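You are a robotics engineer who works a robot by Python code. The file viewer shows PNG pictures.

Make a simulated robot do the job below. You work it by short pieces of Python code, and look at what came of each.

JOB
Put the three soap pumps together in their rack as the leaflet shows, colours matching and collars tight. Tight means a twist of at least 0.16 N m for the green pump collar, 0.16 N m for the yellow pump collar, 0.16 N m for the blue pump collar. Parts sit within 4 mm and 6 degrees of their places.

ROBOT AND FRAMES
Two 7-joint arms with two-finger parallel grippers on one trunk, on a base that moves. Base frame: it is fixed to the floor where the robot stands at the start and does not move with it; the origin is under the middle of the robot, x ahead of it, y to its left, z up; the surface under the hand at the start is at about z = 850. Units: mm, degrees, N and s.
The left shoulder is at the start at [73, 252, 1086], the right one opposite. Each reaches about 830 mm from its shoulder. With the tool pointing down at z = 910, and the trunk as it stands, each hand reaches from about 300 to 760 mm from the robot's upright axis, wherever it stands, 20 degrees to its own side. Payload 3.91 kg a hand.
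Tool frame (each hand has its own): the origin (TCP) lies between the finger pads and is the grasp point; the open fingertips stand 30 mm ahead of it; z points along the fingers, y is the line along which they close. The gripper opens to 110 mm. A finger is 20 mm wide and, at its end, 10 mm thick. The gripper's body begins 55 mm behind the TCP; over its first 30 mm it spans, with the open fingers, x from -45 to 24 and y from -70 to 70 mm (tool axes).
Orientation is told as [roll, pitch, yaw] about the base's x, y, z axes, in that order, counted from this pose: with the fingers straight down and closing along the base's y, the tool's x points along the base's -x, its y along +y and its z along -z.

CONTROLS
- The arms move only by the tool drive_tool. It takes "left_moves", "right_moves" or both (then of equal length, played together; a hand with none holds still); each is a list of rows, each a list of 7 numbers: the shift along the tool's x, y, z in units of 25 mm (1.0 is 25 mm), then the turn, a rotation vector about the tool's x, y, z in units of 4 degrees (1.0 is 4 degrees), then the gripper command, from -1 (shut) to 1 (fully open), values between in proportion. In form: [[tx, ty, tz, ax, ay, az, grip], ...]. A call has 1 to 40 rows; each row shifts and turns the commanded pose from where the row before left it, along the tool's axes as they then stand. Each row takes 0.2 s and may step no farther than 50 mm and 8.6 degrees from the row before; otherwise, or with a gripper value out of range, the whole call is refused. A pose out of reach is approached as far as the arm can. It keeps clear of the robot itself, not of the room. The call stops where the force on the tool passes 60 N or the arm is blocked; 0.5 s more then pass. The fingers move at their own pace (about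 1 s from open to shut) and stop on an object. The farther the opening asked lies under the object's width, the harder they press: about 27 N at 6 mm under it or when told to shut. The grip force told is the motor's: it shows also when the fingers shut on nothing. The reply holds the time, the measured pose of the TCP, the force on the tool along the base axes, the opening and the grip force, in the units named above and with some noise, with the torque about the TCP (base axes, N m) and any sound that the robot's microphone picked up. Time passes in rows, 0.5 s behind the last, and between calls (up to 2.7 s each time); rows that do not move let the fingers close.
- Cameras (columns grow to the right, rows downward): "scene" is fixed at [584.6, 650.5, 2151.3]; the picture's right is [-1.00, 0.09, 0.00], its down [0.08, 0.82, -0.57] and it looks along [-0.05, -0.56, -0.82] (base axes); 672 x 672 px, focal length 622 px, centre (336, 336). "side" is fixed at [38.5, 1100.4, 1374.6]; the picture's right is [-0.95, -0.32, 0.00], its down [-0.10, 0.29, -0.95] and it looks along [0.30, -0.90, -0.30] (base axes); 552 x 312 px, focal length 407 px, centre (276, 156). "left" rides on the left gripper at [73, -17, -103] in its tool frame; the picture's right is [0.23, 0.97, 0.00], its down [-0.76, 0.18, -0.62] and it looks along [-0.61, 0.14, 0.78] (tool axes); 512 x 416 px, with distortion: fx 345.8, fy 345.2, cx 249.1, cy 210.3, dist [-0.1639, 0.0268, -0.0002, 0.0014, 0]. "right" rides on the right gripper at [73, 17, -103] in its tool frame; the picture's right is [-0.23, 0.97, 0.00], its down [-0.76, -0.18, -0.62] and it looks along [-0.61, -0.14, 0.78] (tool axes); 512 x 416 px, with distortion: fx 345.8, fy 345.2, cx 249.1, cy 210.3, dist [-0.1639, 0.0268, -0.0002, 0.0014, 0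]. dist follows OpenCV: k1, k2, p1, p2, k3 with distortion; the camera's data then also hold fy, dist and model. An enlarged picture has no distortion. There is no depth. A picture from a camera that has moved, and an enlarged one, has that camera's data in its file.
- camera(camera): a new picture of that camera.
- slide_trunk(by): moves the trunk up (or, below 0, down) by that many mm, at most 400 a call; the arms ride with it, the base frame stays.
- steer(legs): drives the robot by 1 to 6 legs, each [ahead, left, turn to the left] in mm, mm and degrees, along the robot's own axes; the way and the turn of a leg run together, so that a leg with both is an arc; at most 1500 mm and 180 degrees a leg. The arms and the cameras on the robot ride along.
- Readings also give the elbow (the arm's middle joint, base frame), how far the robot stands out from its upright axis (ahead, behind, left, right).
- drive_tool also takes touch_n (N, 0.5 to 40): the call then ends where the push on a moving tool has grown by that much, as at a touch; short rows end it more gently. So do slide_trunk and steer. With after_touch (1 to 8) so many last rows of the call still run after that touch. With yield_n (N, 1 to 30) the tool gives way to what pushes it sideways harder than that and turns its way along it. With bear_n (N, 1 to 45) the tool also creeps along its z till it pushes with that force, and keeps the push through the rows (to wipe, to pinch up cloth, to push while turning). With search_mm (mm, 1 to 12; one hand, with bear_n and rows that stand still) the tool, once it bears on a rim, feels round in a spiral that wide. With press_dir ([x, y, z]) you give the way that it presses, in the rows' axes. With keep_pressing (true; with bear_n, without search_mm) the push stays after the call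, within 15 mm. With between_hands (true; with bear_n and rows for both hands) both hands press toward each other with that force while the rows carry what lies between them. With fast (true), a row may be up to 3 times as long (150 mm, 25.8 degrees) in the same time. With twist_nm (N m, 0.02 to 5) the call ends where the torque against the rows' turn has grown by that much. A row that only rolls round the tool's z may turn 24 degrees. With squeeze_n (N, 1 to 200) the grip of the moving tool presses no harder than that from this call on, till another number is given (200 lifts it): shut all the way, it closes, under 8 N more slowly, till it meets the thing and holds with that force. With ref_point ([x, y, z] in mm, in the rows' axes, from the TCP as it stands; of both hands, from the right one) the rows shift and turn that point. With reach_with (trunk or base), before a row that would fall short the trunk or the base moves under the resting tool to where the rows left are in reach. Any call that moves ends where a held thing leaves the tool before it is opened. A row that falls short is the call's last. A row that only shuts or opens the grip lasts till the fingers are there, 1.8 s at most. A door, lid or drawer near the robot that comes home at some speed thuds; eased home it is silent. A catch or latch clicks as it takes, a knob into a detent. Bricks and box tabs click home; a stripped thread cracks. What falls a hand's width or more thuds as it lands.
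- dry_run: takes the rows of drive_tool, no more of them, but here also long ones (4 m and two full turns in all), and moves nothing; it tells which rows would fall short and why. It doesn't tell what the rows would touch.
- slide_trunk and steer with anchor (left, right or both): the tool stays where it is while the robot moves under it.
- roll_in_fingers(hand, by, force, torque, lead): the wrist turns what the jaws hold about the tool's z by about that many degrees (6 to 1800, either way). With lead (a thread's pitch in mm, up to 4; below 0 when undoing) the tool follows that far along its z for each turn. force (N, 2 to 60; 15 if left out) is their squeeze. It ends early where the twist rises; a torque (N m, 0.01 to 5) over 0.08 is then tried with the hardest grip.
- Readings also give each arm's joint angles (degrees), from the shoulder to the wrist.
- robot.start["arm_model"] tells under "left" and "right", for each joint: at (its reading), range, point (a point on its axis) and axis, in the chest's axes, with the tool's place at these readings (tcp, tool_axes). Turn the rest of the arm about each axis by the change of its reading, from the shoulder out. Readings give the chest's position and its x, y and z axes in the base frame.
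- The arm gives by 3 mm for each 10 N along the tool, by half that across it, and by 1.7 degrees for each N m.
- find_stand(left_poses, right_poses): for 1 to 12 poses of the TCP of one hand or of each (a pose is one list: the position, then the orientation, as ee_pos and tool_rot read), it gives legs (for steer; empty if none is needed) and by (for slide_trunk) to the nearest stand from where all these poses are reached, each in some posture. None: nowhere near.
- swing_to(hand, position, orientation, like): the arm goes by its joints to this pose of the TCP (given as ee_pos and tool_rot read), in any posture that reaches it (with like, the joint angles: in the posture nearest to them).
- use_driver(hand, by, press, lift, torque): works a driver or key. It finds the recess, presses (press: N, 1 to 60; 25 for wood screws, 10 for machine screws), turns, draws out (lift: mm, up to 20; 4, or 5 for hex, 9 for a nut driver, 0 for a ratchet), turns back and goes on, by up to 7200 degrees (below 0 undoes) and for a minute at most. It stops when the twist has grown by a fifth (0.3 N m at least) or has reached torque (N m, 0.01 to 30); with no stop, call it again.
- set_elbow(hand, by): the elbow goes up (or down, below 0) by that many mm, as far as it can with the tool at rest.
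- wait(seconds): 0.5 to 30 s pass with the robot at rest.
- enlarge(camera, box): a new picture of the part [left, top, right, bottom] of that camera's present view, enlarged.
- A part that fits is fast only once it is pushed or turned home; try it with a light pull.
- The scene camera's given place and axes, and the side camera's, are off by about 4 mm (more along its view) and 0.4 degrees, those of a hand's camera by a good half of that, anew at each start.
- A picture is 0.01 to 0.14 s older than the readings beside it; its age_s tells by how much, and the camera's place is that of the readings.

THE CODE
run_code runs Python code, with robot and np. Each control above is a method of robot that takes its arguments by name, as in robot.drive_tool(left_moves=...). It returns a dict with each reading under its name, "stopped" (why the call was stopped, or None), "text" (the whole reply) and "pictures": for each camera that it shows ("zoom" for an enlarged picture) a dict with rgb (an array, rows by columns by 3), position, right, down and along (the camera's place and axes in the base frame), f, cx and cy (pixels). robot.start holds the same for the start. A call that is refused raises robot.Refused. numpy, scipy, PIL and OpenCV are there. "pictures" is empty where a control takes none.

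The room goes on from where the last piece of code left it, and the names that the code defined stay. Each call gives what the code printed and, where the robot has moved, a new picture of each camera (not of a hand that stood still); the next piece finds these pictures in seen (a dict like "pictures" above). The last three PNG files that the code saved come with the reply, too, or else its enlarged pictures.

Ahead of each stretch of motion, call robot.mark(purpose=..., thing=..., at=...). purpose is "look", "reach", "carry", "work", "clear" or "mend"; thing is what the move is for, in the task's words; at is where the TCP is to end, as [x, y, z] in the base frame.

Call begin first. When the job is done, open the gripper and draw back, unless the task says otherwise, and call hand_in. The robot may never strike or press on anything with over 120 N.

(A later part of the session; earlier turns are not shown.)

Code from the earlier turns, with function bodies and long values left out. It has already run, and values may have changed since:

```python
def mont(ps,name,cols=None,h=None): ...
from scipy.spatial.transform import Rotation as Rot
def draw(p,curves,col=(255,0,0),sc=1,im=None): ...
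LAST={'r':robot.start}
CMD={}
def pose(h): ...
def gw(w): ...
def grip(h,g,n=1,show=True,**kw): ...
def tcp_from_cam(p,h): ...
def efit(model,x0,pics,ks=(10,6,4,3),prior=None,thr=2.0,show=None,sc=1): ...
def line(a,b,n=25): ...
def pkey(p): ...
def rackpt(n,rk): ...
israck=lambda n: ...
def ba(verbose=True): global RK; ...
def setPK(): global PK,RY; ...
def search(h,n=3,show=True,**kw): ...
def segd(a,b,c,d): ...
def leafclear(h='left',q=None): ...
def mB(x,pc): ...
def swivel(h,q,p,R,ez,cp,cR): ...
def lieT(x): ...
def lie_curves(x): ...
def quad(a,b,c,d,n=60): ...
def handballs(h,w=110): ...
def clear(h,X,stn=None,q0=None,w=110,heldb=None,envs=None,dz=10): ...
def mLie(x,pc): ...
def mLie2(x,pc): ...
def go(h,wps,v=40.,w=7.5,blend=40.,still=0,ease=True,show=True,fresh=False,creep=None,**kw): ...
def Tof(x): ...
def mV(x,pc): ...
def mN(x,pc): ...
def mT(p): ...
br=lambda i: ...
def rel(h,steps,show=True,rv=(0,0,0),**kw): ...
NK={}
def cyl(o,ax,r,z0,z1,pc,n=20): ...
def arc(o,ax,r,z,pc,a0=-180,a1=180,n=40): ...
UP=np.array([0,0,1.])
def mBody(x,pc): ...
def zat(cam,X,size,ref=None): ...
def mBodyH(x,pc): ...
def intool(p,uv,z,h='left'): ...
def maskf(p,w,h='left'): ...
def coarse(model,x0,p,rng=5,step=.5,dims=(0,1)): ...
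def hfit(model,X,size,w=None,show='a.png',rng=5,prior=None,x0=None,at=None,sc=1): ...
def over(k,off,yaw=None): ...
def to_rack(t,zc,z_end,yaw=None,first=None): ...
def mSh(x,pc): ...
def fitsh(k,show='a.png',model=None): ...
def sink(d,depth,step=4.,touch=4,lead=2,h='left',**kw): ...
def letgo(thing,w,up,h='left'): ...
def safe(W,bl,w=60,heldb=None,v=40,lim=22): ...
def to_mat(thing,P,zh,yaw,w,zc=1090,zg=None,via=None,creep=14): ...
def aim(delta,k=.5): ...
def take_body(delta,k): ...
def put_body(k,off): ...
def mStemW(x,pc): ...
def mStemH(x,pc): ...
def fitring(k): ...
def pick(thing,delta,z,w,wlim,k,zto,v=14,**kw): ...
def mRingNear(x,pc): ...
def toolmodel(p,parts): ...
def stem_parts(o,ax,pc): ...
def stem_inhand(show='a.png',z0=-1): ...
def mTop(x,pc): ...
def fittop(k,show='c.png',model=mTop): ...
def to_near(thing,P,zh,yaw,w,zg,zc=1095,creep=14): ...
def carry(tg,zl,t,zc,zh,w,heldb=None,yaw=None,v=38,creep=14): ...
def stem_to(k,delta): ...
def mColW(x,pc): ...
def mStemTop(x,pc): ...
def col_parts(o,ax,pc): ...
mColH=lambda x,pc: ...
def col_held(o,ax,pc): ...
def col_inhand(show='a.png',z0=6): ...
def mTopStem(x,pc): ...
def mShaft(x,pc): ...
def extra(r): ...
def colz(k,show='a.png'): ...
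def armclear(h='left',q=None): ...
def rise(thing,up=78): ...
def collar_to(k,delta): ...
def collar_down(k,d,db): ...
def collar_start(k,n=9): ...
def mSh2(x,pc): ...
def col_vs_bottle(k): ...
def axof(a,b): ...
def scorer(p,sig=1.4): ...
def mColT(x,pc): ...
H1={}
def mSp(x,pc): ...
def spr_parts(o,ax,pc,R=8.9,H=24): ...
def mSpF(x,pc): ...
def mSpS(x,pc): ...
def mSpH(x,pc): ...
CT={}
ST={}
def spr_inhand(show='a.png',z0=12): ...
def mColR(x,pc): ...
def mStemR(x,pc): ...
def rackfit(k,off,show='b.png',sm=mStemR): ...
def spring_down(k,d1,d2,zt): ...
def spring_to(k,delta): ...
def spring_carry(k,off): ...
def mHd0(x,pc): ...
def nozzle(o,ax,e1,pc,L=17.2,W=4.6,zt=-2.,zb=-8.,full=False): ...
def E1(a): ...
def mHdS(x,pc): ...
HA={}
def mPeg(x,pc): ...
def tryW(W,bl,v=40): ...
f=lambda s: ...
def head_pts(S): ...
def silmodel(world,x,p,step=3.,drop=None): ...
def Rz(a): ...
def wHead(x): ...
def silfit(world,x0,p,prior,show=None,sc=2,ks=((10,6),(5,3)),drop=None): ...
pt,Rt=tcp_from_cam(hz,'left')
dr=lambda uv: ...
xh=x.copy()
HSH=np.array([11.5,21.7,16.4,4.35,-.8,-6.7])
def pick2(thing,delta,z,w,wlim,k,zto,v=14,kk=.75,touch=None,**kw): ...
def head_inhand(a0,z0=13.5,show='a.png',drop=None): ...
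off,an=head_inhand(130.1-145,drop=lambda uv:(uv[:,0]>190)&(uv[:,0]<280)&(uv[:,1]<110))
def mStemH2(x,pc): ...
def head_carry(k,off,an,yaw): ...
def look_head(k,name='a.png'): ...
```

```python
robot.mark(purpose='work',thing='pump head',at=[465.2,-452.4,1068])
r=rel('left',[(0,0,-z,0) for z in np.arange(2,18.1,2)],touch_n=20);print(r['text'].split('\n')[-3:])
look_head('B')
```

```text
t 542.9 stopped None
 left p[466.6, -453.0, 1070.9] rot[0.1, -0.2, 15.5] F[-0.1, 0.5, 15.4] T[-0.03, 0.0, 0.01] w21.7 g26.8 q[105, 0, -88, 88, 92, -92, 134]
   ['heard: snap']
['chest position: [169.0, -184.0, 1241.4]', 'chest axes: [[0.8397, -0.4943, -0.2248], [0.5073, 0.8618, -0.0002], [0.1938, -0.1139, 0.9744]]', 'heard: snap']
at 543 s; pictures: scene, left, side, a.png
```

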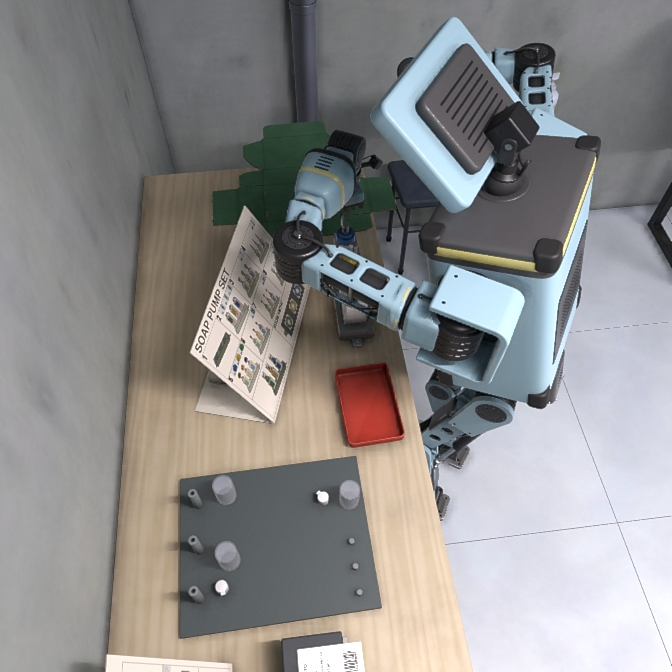

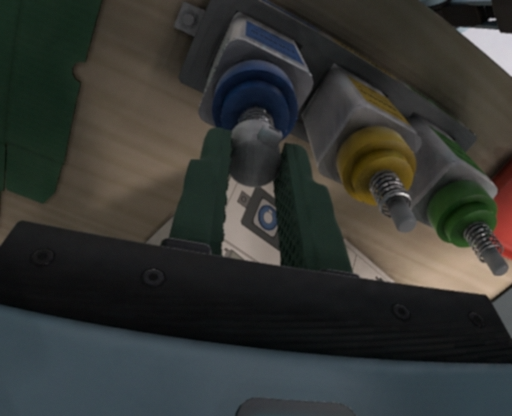

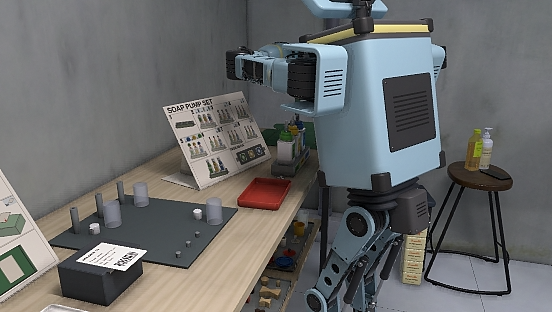

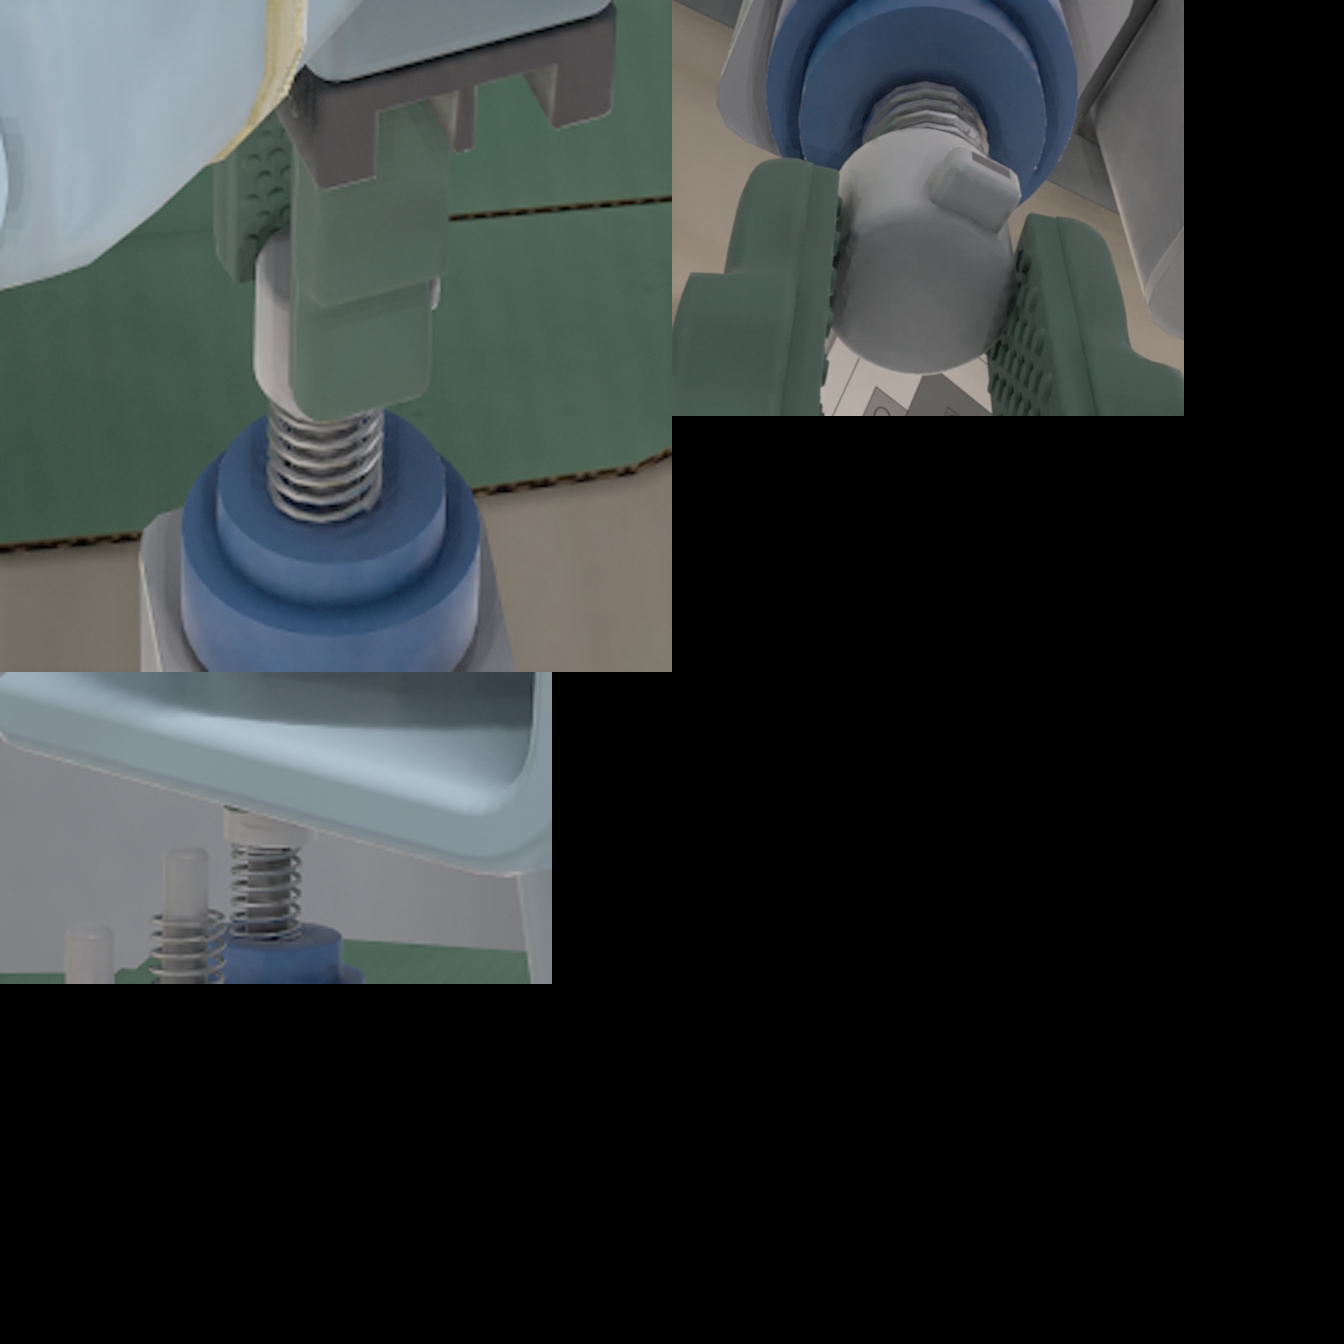

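```python
ps=[zat('scene',[812,355,895],140),zat('side',[812,355,895],170)]
def mPost(x,pc):
    o=np.array(x[:3]);return [arc(o,UP,x[3]-.2,-.4,pc,95,265,50)]+[arc(o,UP,x[3],858.3-x[2],pc,-60,60,30)]+cyl(o,UP,x[3],-2,862-x[2],pc,25)
x=efit(mPost,[827.8,362,925,8],ps,ks=(14,8,4,3),thr=.5,prior=[2,2,3,2],show='a.png');POST=x
d=x[:2]-HA[3][:2];print(d,np.linalg.norm(d),np.degrees(np.arctan2(d[1],d[0])))
hz=zat('left',pose('left')[0]+[0,0,5],130);pt,Rt=tcp_from_cam(hz,'left');w_=LAST['r']['left_width']
L_=[line(pt+Rt@[10,s*(w_/2+t),-50],pt+Rt@[10,s*(w_/2+t),30]) for s in(1,-1) for t in(10,15)]
mont([br(draw(hz,L_,sc=2))],'b.png')
```

```text
fit [828.6  361.63 926.26   9.04] n 170 med 0.25 inl 0.94
[44.4 14.8] 46.84774143663592 18.473128986847488
at 543 s; pictures: a.png, b.png
```

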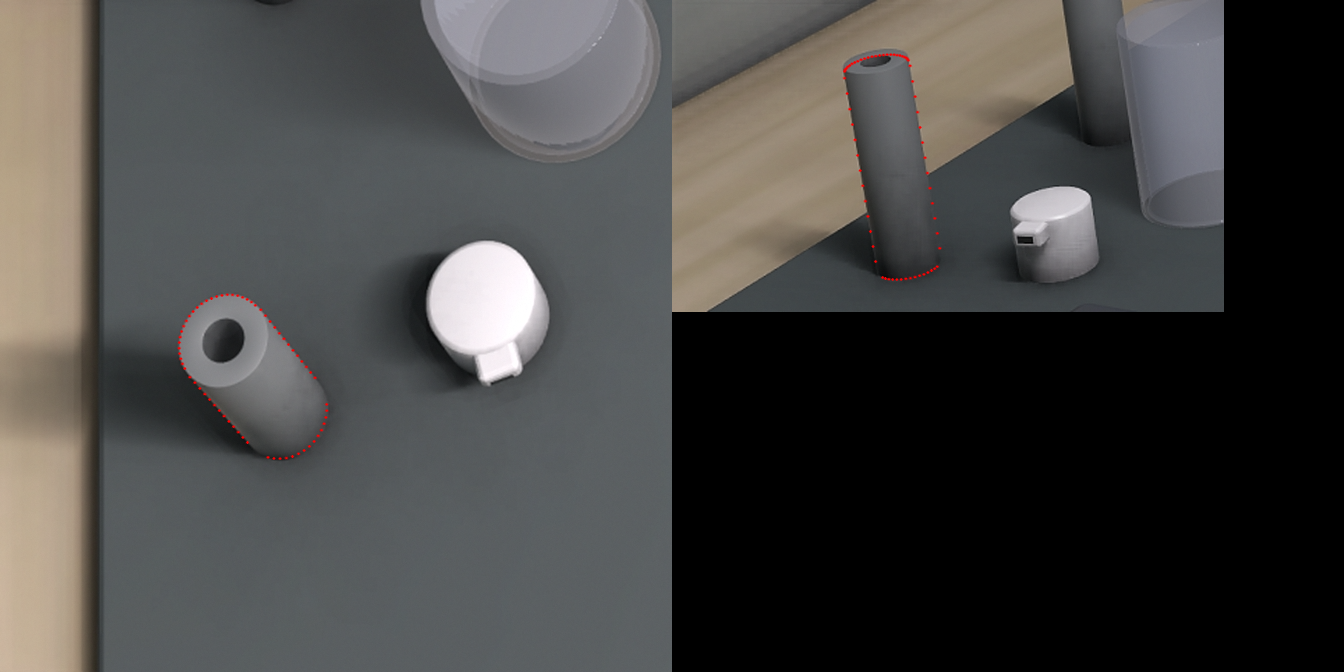

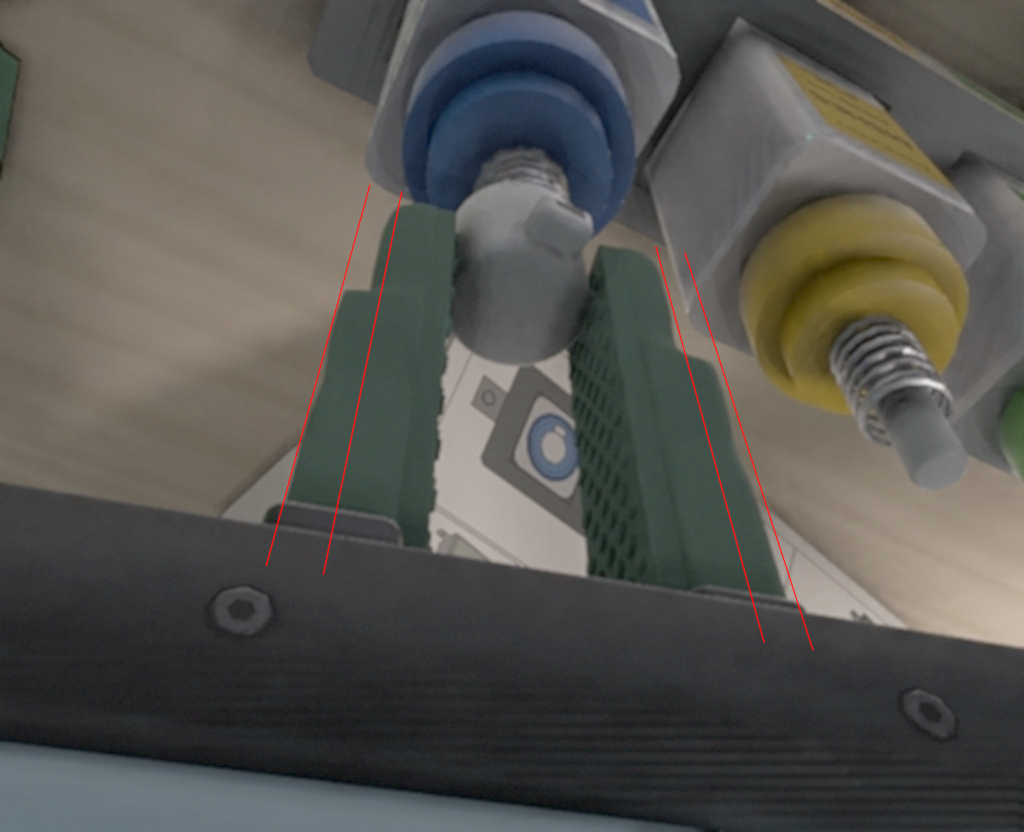

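```python
def letgo2(thing,w,relief,up):
    p=pose('left')[0];robot.mark(purpose='clear',thing=thing,at=[float(p[0]),float(p[1]),float(p[2]+up)])
    g=gw(w);n=max(2,int(np.ceil(up/32)));s=np.cumsum(np.r_[.45,np.ones(n-1),.5]);s=s/s[-1]*up
    r=rel('left',[(0,0,relief,0),(0,0,relief,0,g)]+[(0,0,relief+z,0,g) for z in s],show=False)
    e=np.array(r['left_tool_rot'],float);CMD['left']=(np.array(r['left_ee_pos'],float),e);print('let go',r['left_ee_pos'],r['stopped'],r['left_width'],[l for l in r['text'].split('\n') if 'heard' in l]);return r
letgo2('pump head',34,5,42)
b=np.r_[HA[3][:2],880.]
r=to_mat('pump head',b-1.5*E1(18),931,-76,31,zc=1105,zg=893)
hz=zat('left',b-[0,0,8],60);maskf(hz,LAST['r']['left_width']);pt,Rt=tcp_from_cam(hz,'left')
x=np.r_[b,104.3];x=coarse(silmodel(wHead,x,hz),x,hz,5);xh=silfit(wHead,x,hz,[3,3,1,2],'a.png');print(pt,xh[:3]-pt,Rt.T@(xh[:3]-pt))
mont([br(zat('side',[*NK['B'][:2],1020],150)['rgb']),br(zat('scene',[*NK['B'][:2],1025],110)['rgb'])],'b.png')
```

```text
let go [466.3, -452.0, 1111.6] None 33.5 []
  leaflet 121; 25 every row is in reach
t 550.4 stopped None
 left p[782.4, 347.9, 930.5] rot[0.0, -0.4, -75.7] F[0.2, -0.3, 0.8] T[0.04, 0.01, 0.02] w31.7 g0.0 q[85, 93, -97, 62, 104, -68, -79]
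  off [-0.3  1.6 -0.5] rows 28 elbow [492.4, 302.4, 1229.4]
fit [783.52 347.55 878.94 104.75] n 216 med 0.12 inl 0.97
fit [783.52 347.54 878.92 104.9 ] n 199 med 0.10 inl 1.00
[780.3 347.8 928.5] [  3.2  -0.3 -49.6] [-0.8  3.1 49.6]
at 550 s; pictures: scene, left, side, a.png, b.png
```

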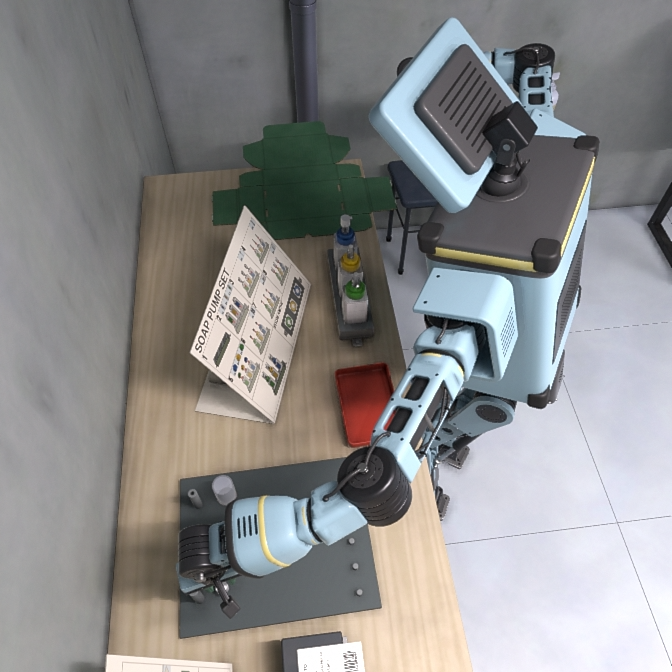

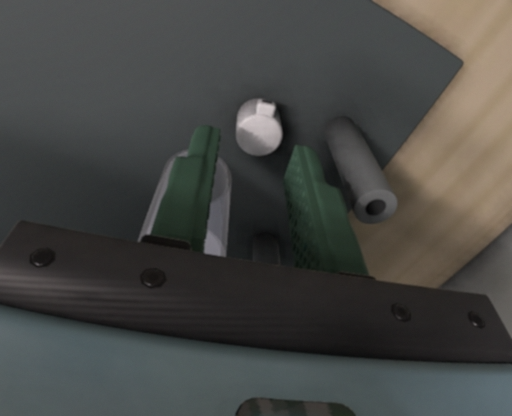

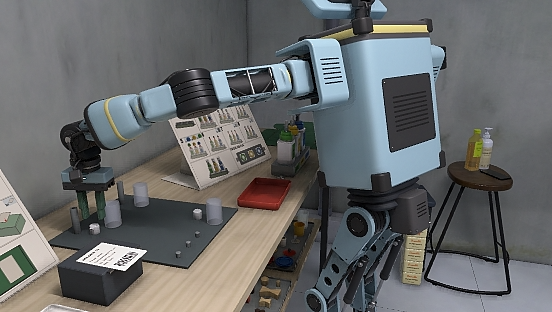

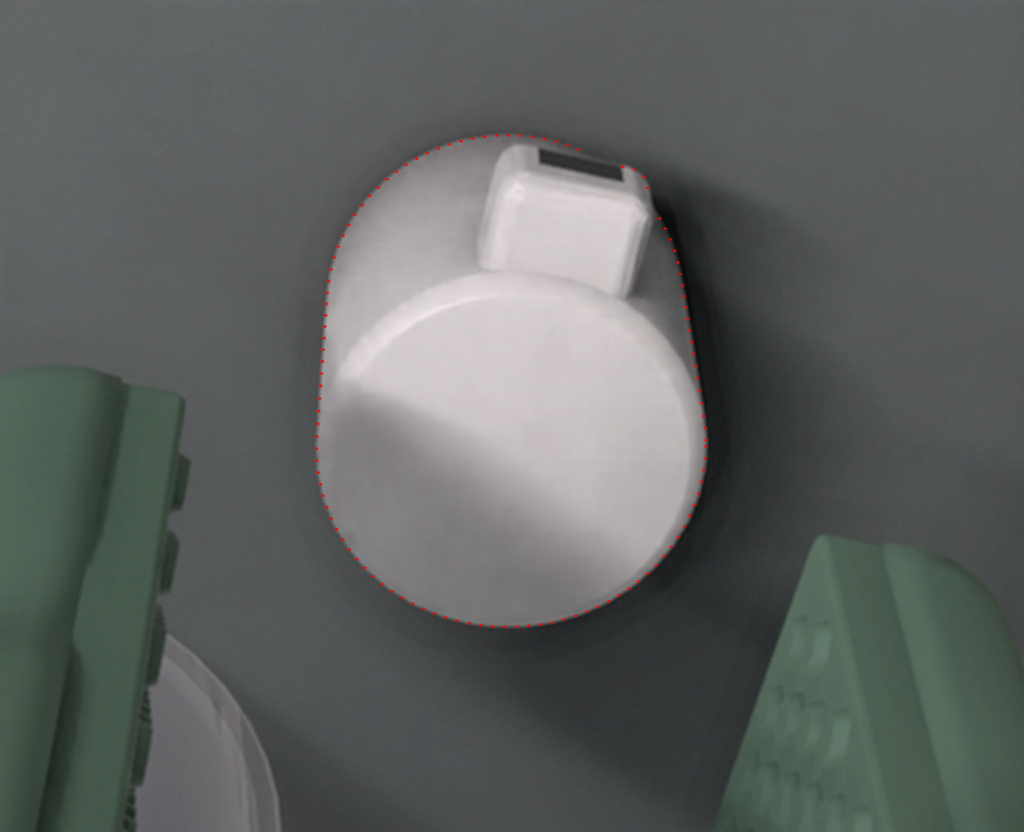

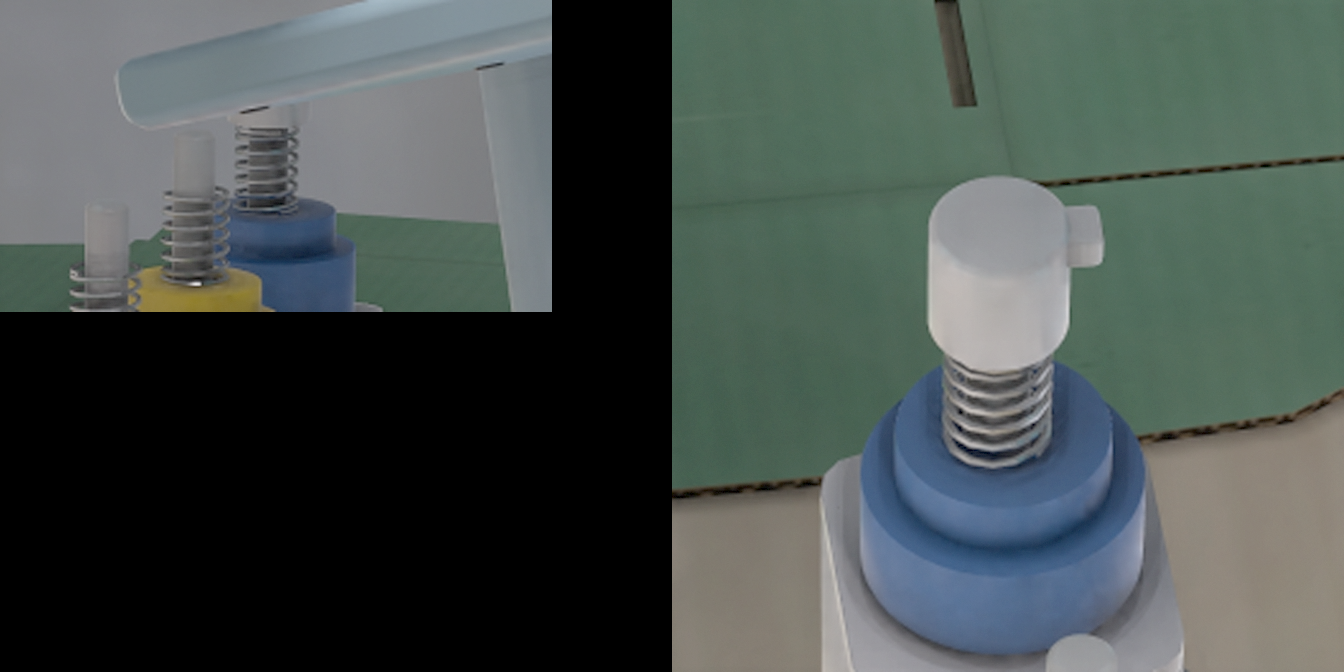

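```python
def head_check(k,show='d.png'):
    p=zat('scene',[*NK[k][:2],1040],90);x=np.array([*ST[k][:2],1051,181.7]);x=coarse(silmodel(wHead,x,p),x,p,3);x=silfit(wHead,x,p,[3,3,.3,8],None);return x,br(draw(p,silmodel(wHead,x,p)(x,None)))
xx,im=head_check('B');print('blue head',xx)
delta=xh[:3]-pt
tg=pick2('pump head',delta,895,31,(19,24.5),'Y',1069,touch=6)
off,an=head_inhand(104.5-104.3);assert abs(off[0])<3 and abs(an)<4
an=(an+104.5-(LAST['r']['left_tool_rot'][2]+180))/2
head_carry('Y',off,an,1.7-an)
def mStemH3(x,pc):
    o=np.array(x[:3]);return cyl(o,UP,5.5,-15.5,-22,pc,20)
dc,ds,h=rackfit('Y',off,sm=mStemH3)
```

```text
fit [ 464.3  -450.82 1052.63  179.81] n 193 med 0.32 inl 0.94
fit [ 464.29 -450.84 1052.64  179.71] n 158 med 0.29 inl 0.99
blue head [ 464.3 -450.8 1052.6  179.7]
t 552.4 stopped None
 left p[785.1, 345.0, 893.0] rot[0.0, -0.4, -75.7] F[0.3, 0.5, 0.8] T[-0.01, -0.04, 0.01] w31.7 g0.0 q[81, 88, -100, 57, 109, -63, -81]
  off [-0.8 -1.4 -2. ] rows 5 elbow [512.5, 290.1, 1217.4]
t 553.0 stopped None
 left p[785.0, 344.9, 893.3] rot[-0.1, -0.3, -75.7] F[0.4, -0.3, 0.4] T[-0.01, 0.03, 0.02] w22.1 g27.0 q[81, 89, -100, 57, 109, -63, -81]
fit [ 1.54 -0.13 13.03  0.34 -0.09] n 119 med 0.12 inl 0.97
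fit [ 1.64 -0.14 12.91  0.24 -0.27] n 114 med 0.09 inl 1.00
  head foot in tool [ 1.5 -0.1 34.6] nozzle from tool x 0.2
  leaflet 112; 26 every row is in reach
t 559.2 stopped None
 left p[461.1, -364.0, 1094.2] rot[-0.1, 0.0, 1.5] F[-0.1, -0.9, -0.6] T[-0.04, -0.04, -0.03] w22.1 g27.1 q[108, 14, -86, 110, 96, -93, 129]
  off [-0.5 -1.4 -2.4] rows 29 elbow [621.3, -100.6, 1265.4]
nozzle direction 181.7
fit [ 460.82 -364.51 1008.34] n 117 med 0.25 inl 0.91
fit [ 460.82 -364.26 1049.34] n 34 med 0.13 inl 0.97
collar-part [ 0.8 -0.6] stem-part [ 0.8 -0.3] part foot over stem top 11.3
at 559 s; pictures: scene, left, side, a.png, c.png, b.png
```

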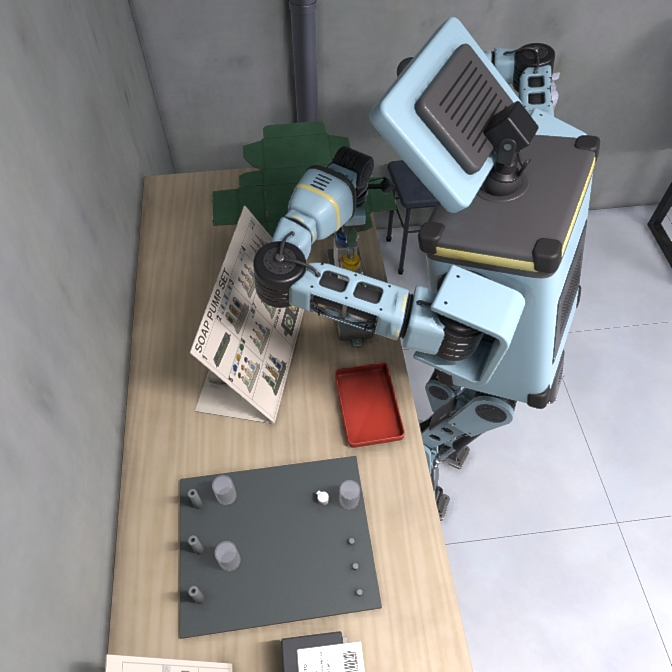

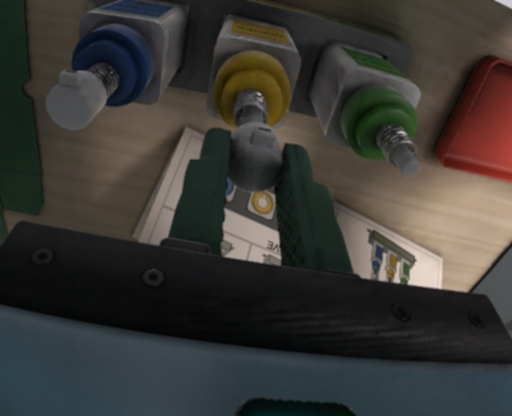

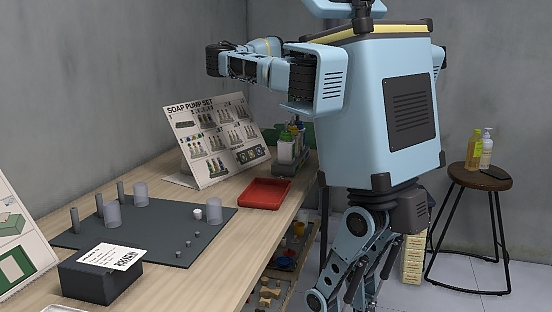

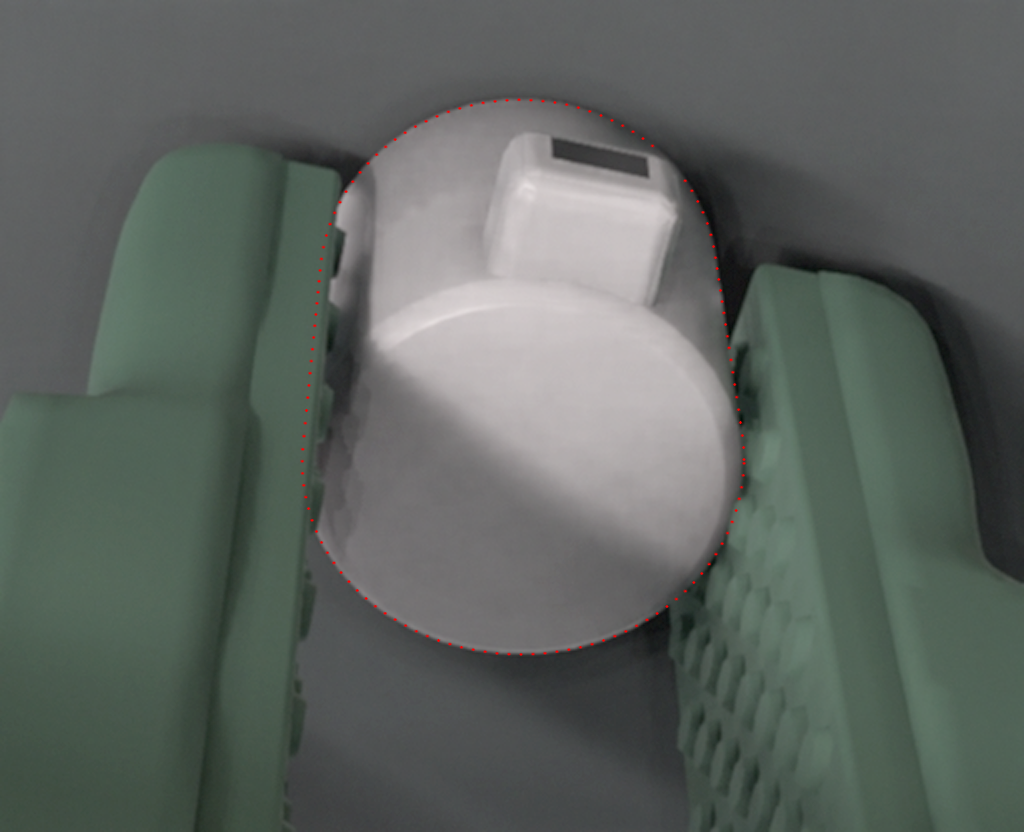

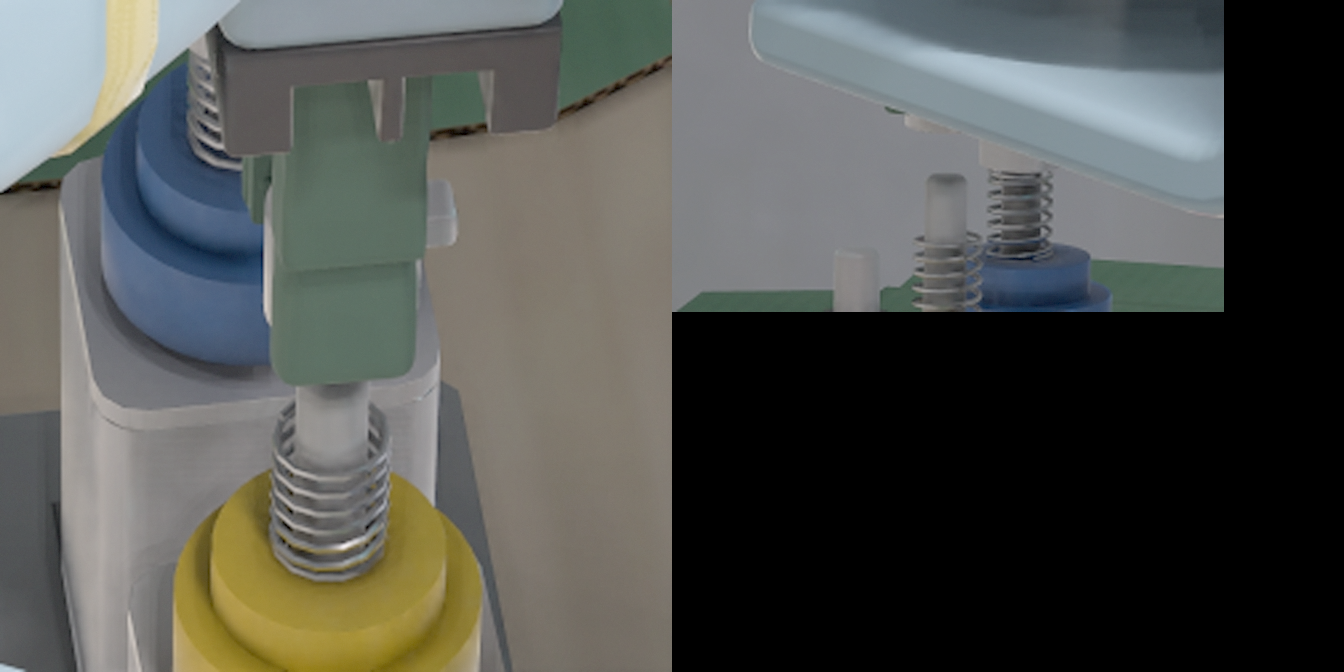

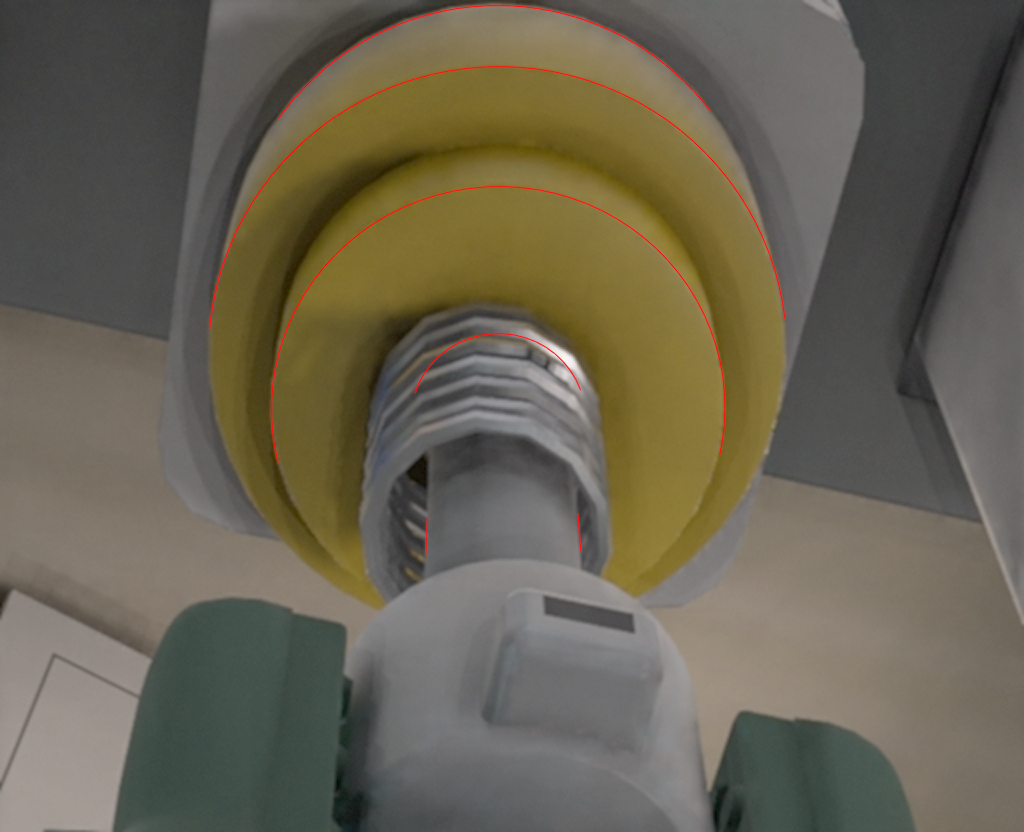

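```python
def head_on(k,d,off):
    r=sink(np.array(d),36,step=3.,touch=4);p=pose('left')[0];foot=p[2]-off[2];print('foot %.1f'%foot)
    if foot<1045:
        robot.mark(purpose='work',thing='pump head',at=[float(p[0]),float(p[1]),float(1034+off[2])])
        D=foot-1043.5+18
        r=rel('left',[(0,0,-z,0) for z in np.linspace(D/9,D,9)],touch_n=20);print('foot %.1f'%(pose('left')[0][2]-off[2]))
    mont([br(zat('scene',[*NK[k][:2],1035],100)['rgb']),br(zat('side',[*NK[k][:2],1030],120)['rgb'])],'a.png',2)
head_on('Y',[1.0,-.3],off)
```

```text
t 561.6 stopped stopped in row 10 (left hand): the force on the tool changed by as much as was asked; the commanded pose now lies on the row's line, as far along as the tool got
 left p[462.1, -364.5, 1077.9] rot[-0.1, 0.0, 1.5] F[-0.3, 0.1, 0.2] T[0.0, 0.01, -0.01] w22.1 g26.5 q[106, 14, -88, 110, 94, -92, 129]
  sank 16.3
foot 1043.3
t 563.8 stopped None
 left p[462.1, -363.4, 1065.6] rot[-0.5, -0.1, 1.5] F[-0.2, -0.4, 17.9] T[-0.02, 0.05, 0.01] w22.1 g26.8 q[105, 14, -89, 111, 92, -91, 129]
   ['heard: snap']
foot 1031.0
at 564 s; pictures: scene, left, side, a.png
```

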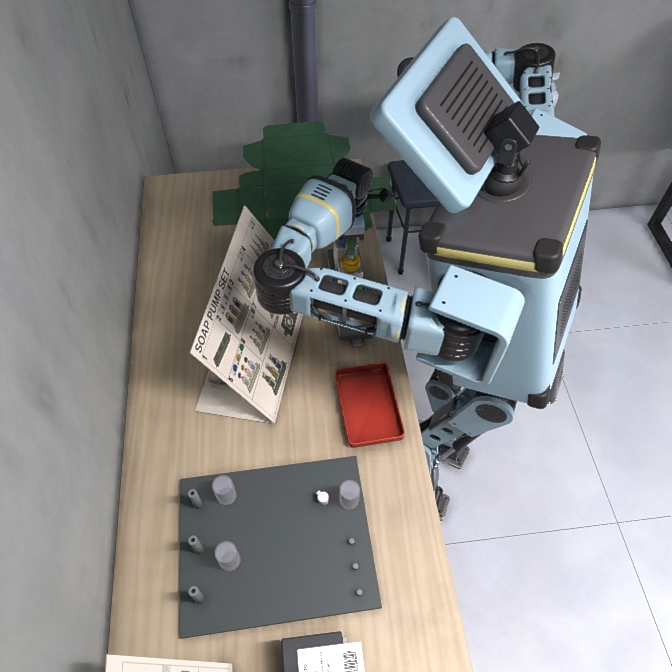

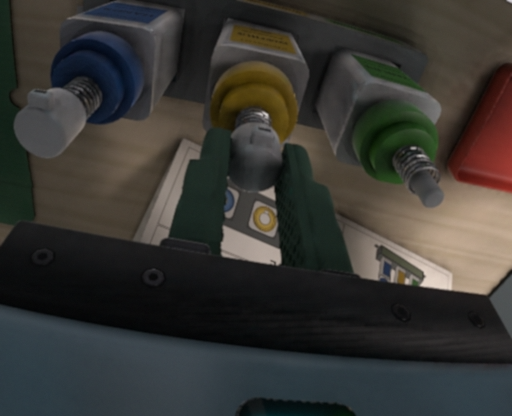

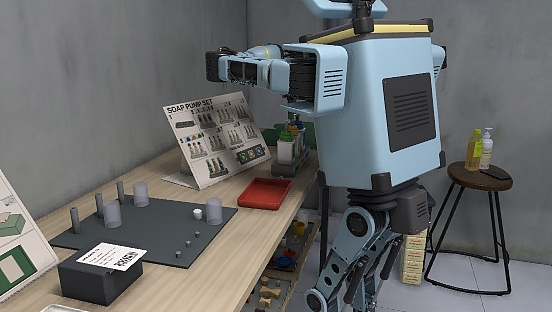

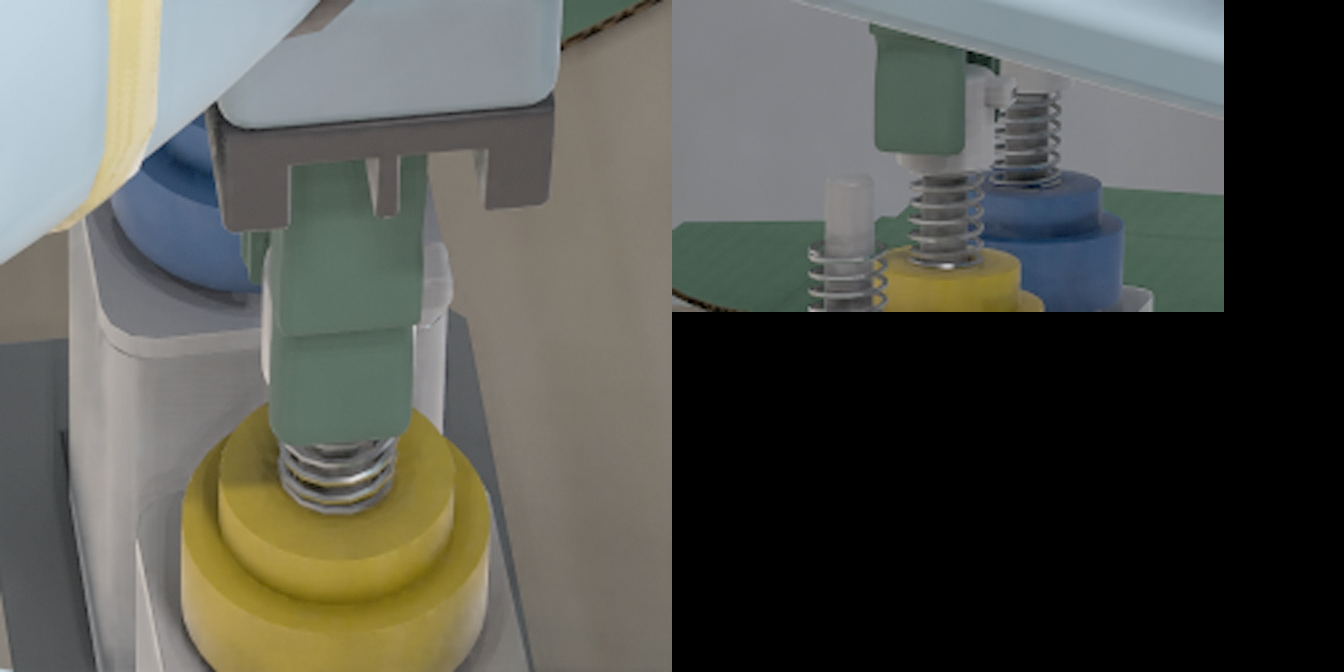

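```python
letgo2('pump head',34,5.5,44)
b=np.r_[HA[1][:2],880.]
r=to_near('pump head',b+[.5,0,0],931,-46,32,894,zc=1105)
hz=zat('left',b-[0,0,8],60);maskf(hz,LAST['r']['left_width']);pt,Rt=tcp_from_cam(hz,'left')
x=np.r_[b,-49];x=coarse(silmodel(wHead,x,hz),x,hz,5);xh=silfit(wHead,x,hz,[3,3,1,2],'a.png');print(pt,xh[:3]-pt,Rt.T@(xh[:3]-pt))
xx,im=head_check('Y');xb,imb=head_check('B');print(xx,xb);mont([im,imb],'b.png')
```

```text
let go [463.8, -364.9, 1106.8] None 34.3 []
  leaflet 132; 19 every row is in reach
t 570.0 stopped None
 left p[570.9, 186.6, 933.2] rot[-0.2, 0.3, -45.8] F[0.5, 0.1, 0.4] T[0.0, 0.02, -0.01] w31.8 g0.2 q[94, 120, -108, 130, 76, -67, -3]
  off [-2.8  0.3  2.2] rows 22 elbow [346.9, 355.9, 1246.0]
fit [573.44 186.57 880.18 -49.43] n 239 med 0.22 inl 0.96
fit [573.42 186.59 880.25 -49.38] n 218 med 0.18 inl 0.99
[570.8 188.3 932.8] [  2.6  -1.8 -52.6] [-3.1  0.7 52.6]
fit [ 459.99 -364.12 1051.14  181.94] n 210 med 0.21 inl 0.97
fit [ 460.01 -364.05 1051.22  181.95] n 172 med 0.17 inl 0.99
fit [ 464.15 -452.11 1051.33  179.8 ] n 195 med 0.30 inl 0.93
fit [ 464.16 -452.08 1051.4   179.74] n 159 med 0.22 inl 0.99
[ 460.  -364.  1051.2  182. ] [ 464.2 -452.1 1051.4  179.7]
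at 570 s; pictures: scene, left, side, a.png, b.png
```

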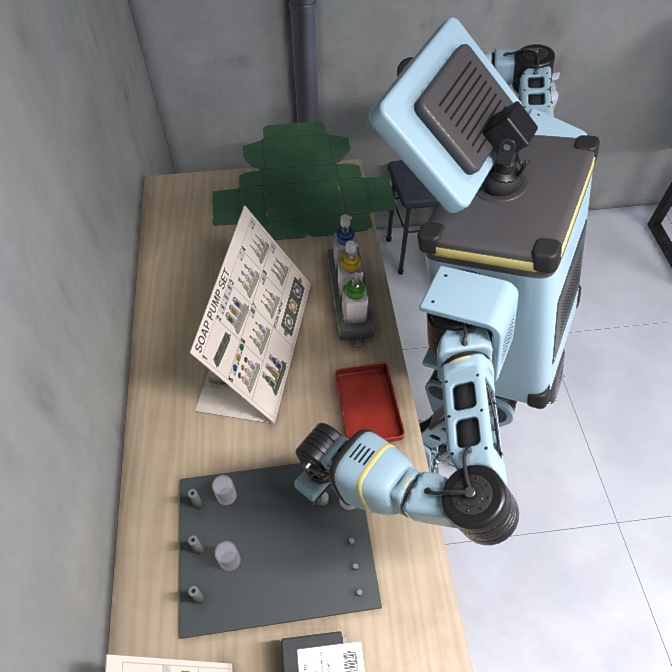

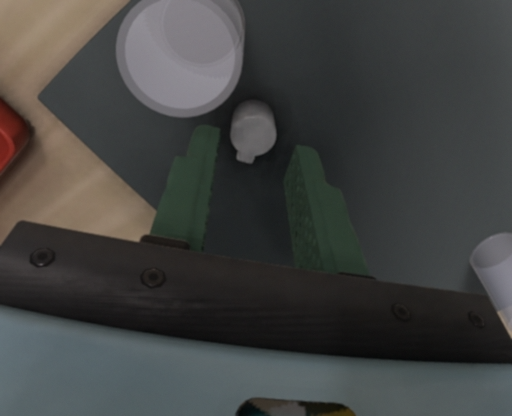

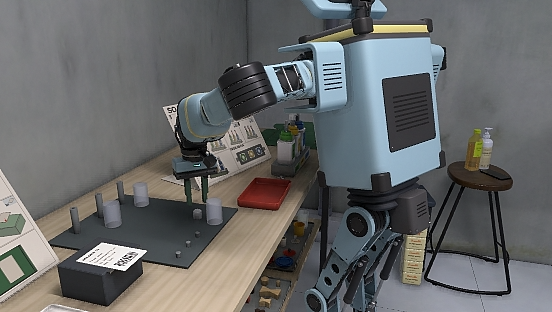

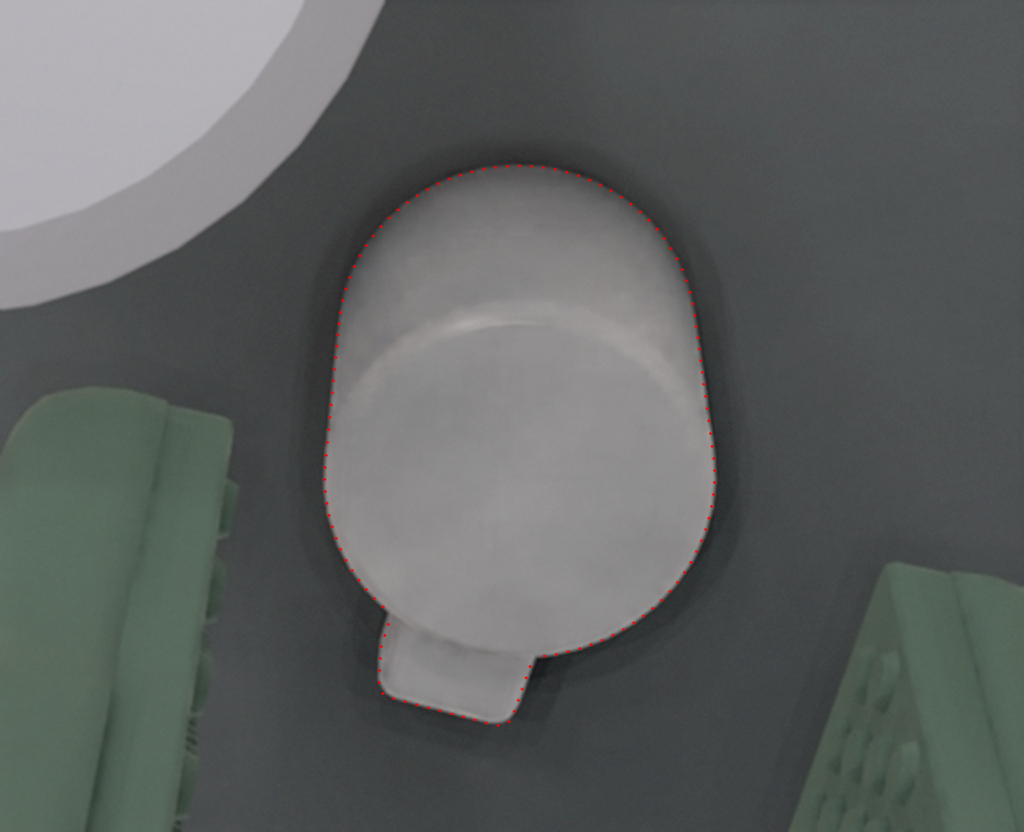

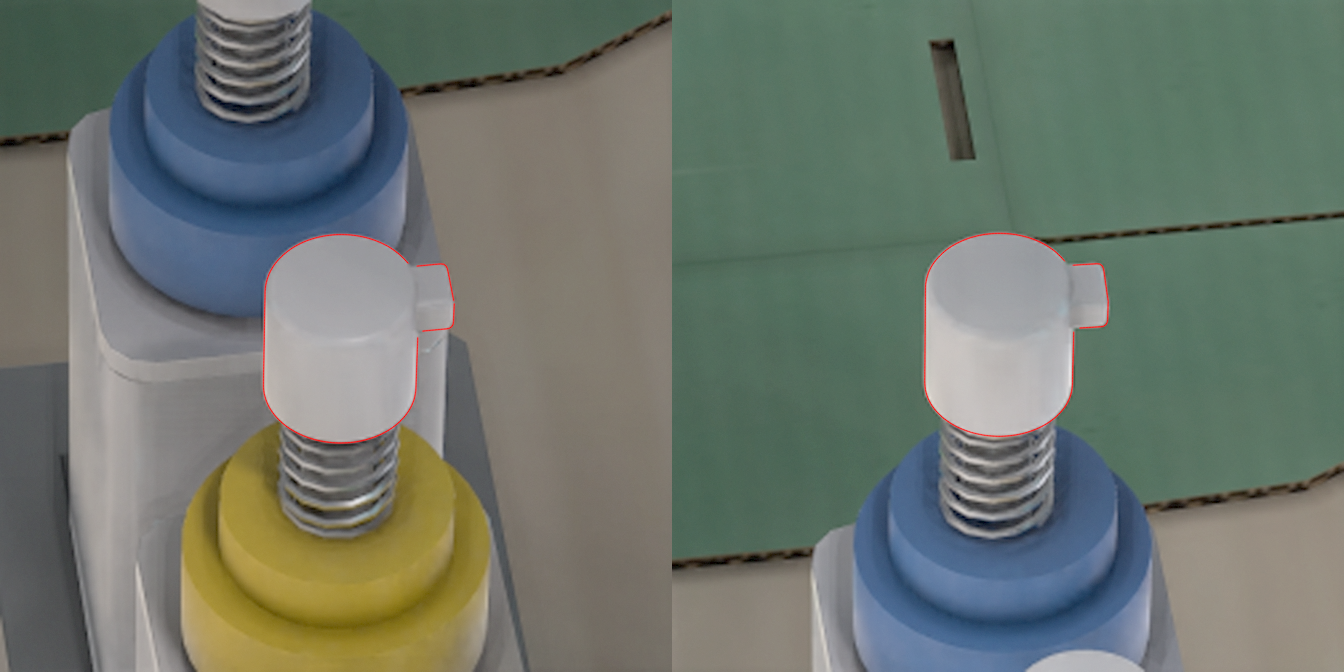

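```python
H1['cap1']=zat('left',[517.4,191.6,905],90);H1['cap1full']=dict(robot.camera(camera='left')['pictures']['left'],cam='left')
tg=pick2('pump head',xh[:3]-pt,893,31,(19,24.5),'G',1069)
off,an=head_inhand(-49.3-134);assert abs(off[0])<3 and abs(an+183.3)<4,an
yaw=181.7-180-an-360;print(yaw)
head_carry('G',off,an,yaw)
dc,ds,h=rackfit('G',off,sm=mStemH3)
```

```text
t 571.4 stopped None
 left p[572.3, 184.0, 893.5] rot[-0.2, 0.3, -45.7] F[-0.4, 0.3, -0.2] T[0.0, 0.01, 0.01] w31.8 g0.0 q[94, 116, -116, 127, 71, -61, 0]
  off [-3.3 -0.6  0.5] rows 5 elbow [365.0, 353.4, 1241.5]
t 572.0 stopped None
 left p[572.5, 183.9, 893.8] rot[-0.2, 0.3, -45.8] F[0.9, 0.2, 0.1] T[0.01, 0.0, 0.0] w22.2 g27.1 q[94, 116, -116, 127, 71, -61, 0]
fit [  -0.66   -0.09   13.46 -183.83    0.19] n 139 med 0.18 inl 0.94
fit [  -0.62   -0.09   13.4  -183.85    0.17] n 129 med 0.12 inl 0.97
  head foot in tool [-0.6 -0.1 35.1] nozzle from tool x -183.9
-174.44990165943543
  leaflet 133; 22 every row is in reach
t 577.3 stopped None
 left p[454.4, -274.3, 1097.4] rot[-0.1, 0.0, -174.5] F[-0.3, 0.3, -0.5] T[-0.03, 0.0, 0.02] w22.0 g26.9 q[103, 26, -80, 128, 96, -98, -41]
  off [-3.4  2.6  0.3] rows 25 elbow [642.5, -36.5, 1246.8]
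nozzle direction -178.4
fit [ 456.57 -276.97 1006.27] n 105 med 0.27 inl 0.92
fit [ 456.68 -276.81 1047.27] n 39 med 0.10 inl 1.00
collar-part [ 2.1 -1.9] stem-part [ 2.2 -1.7] part foot over stem top 14.2
at 577 s; pictures: scene, left, side, a.png, c.png, b.png
```

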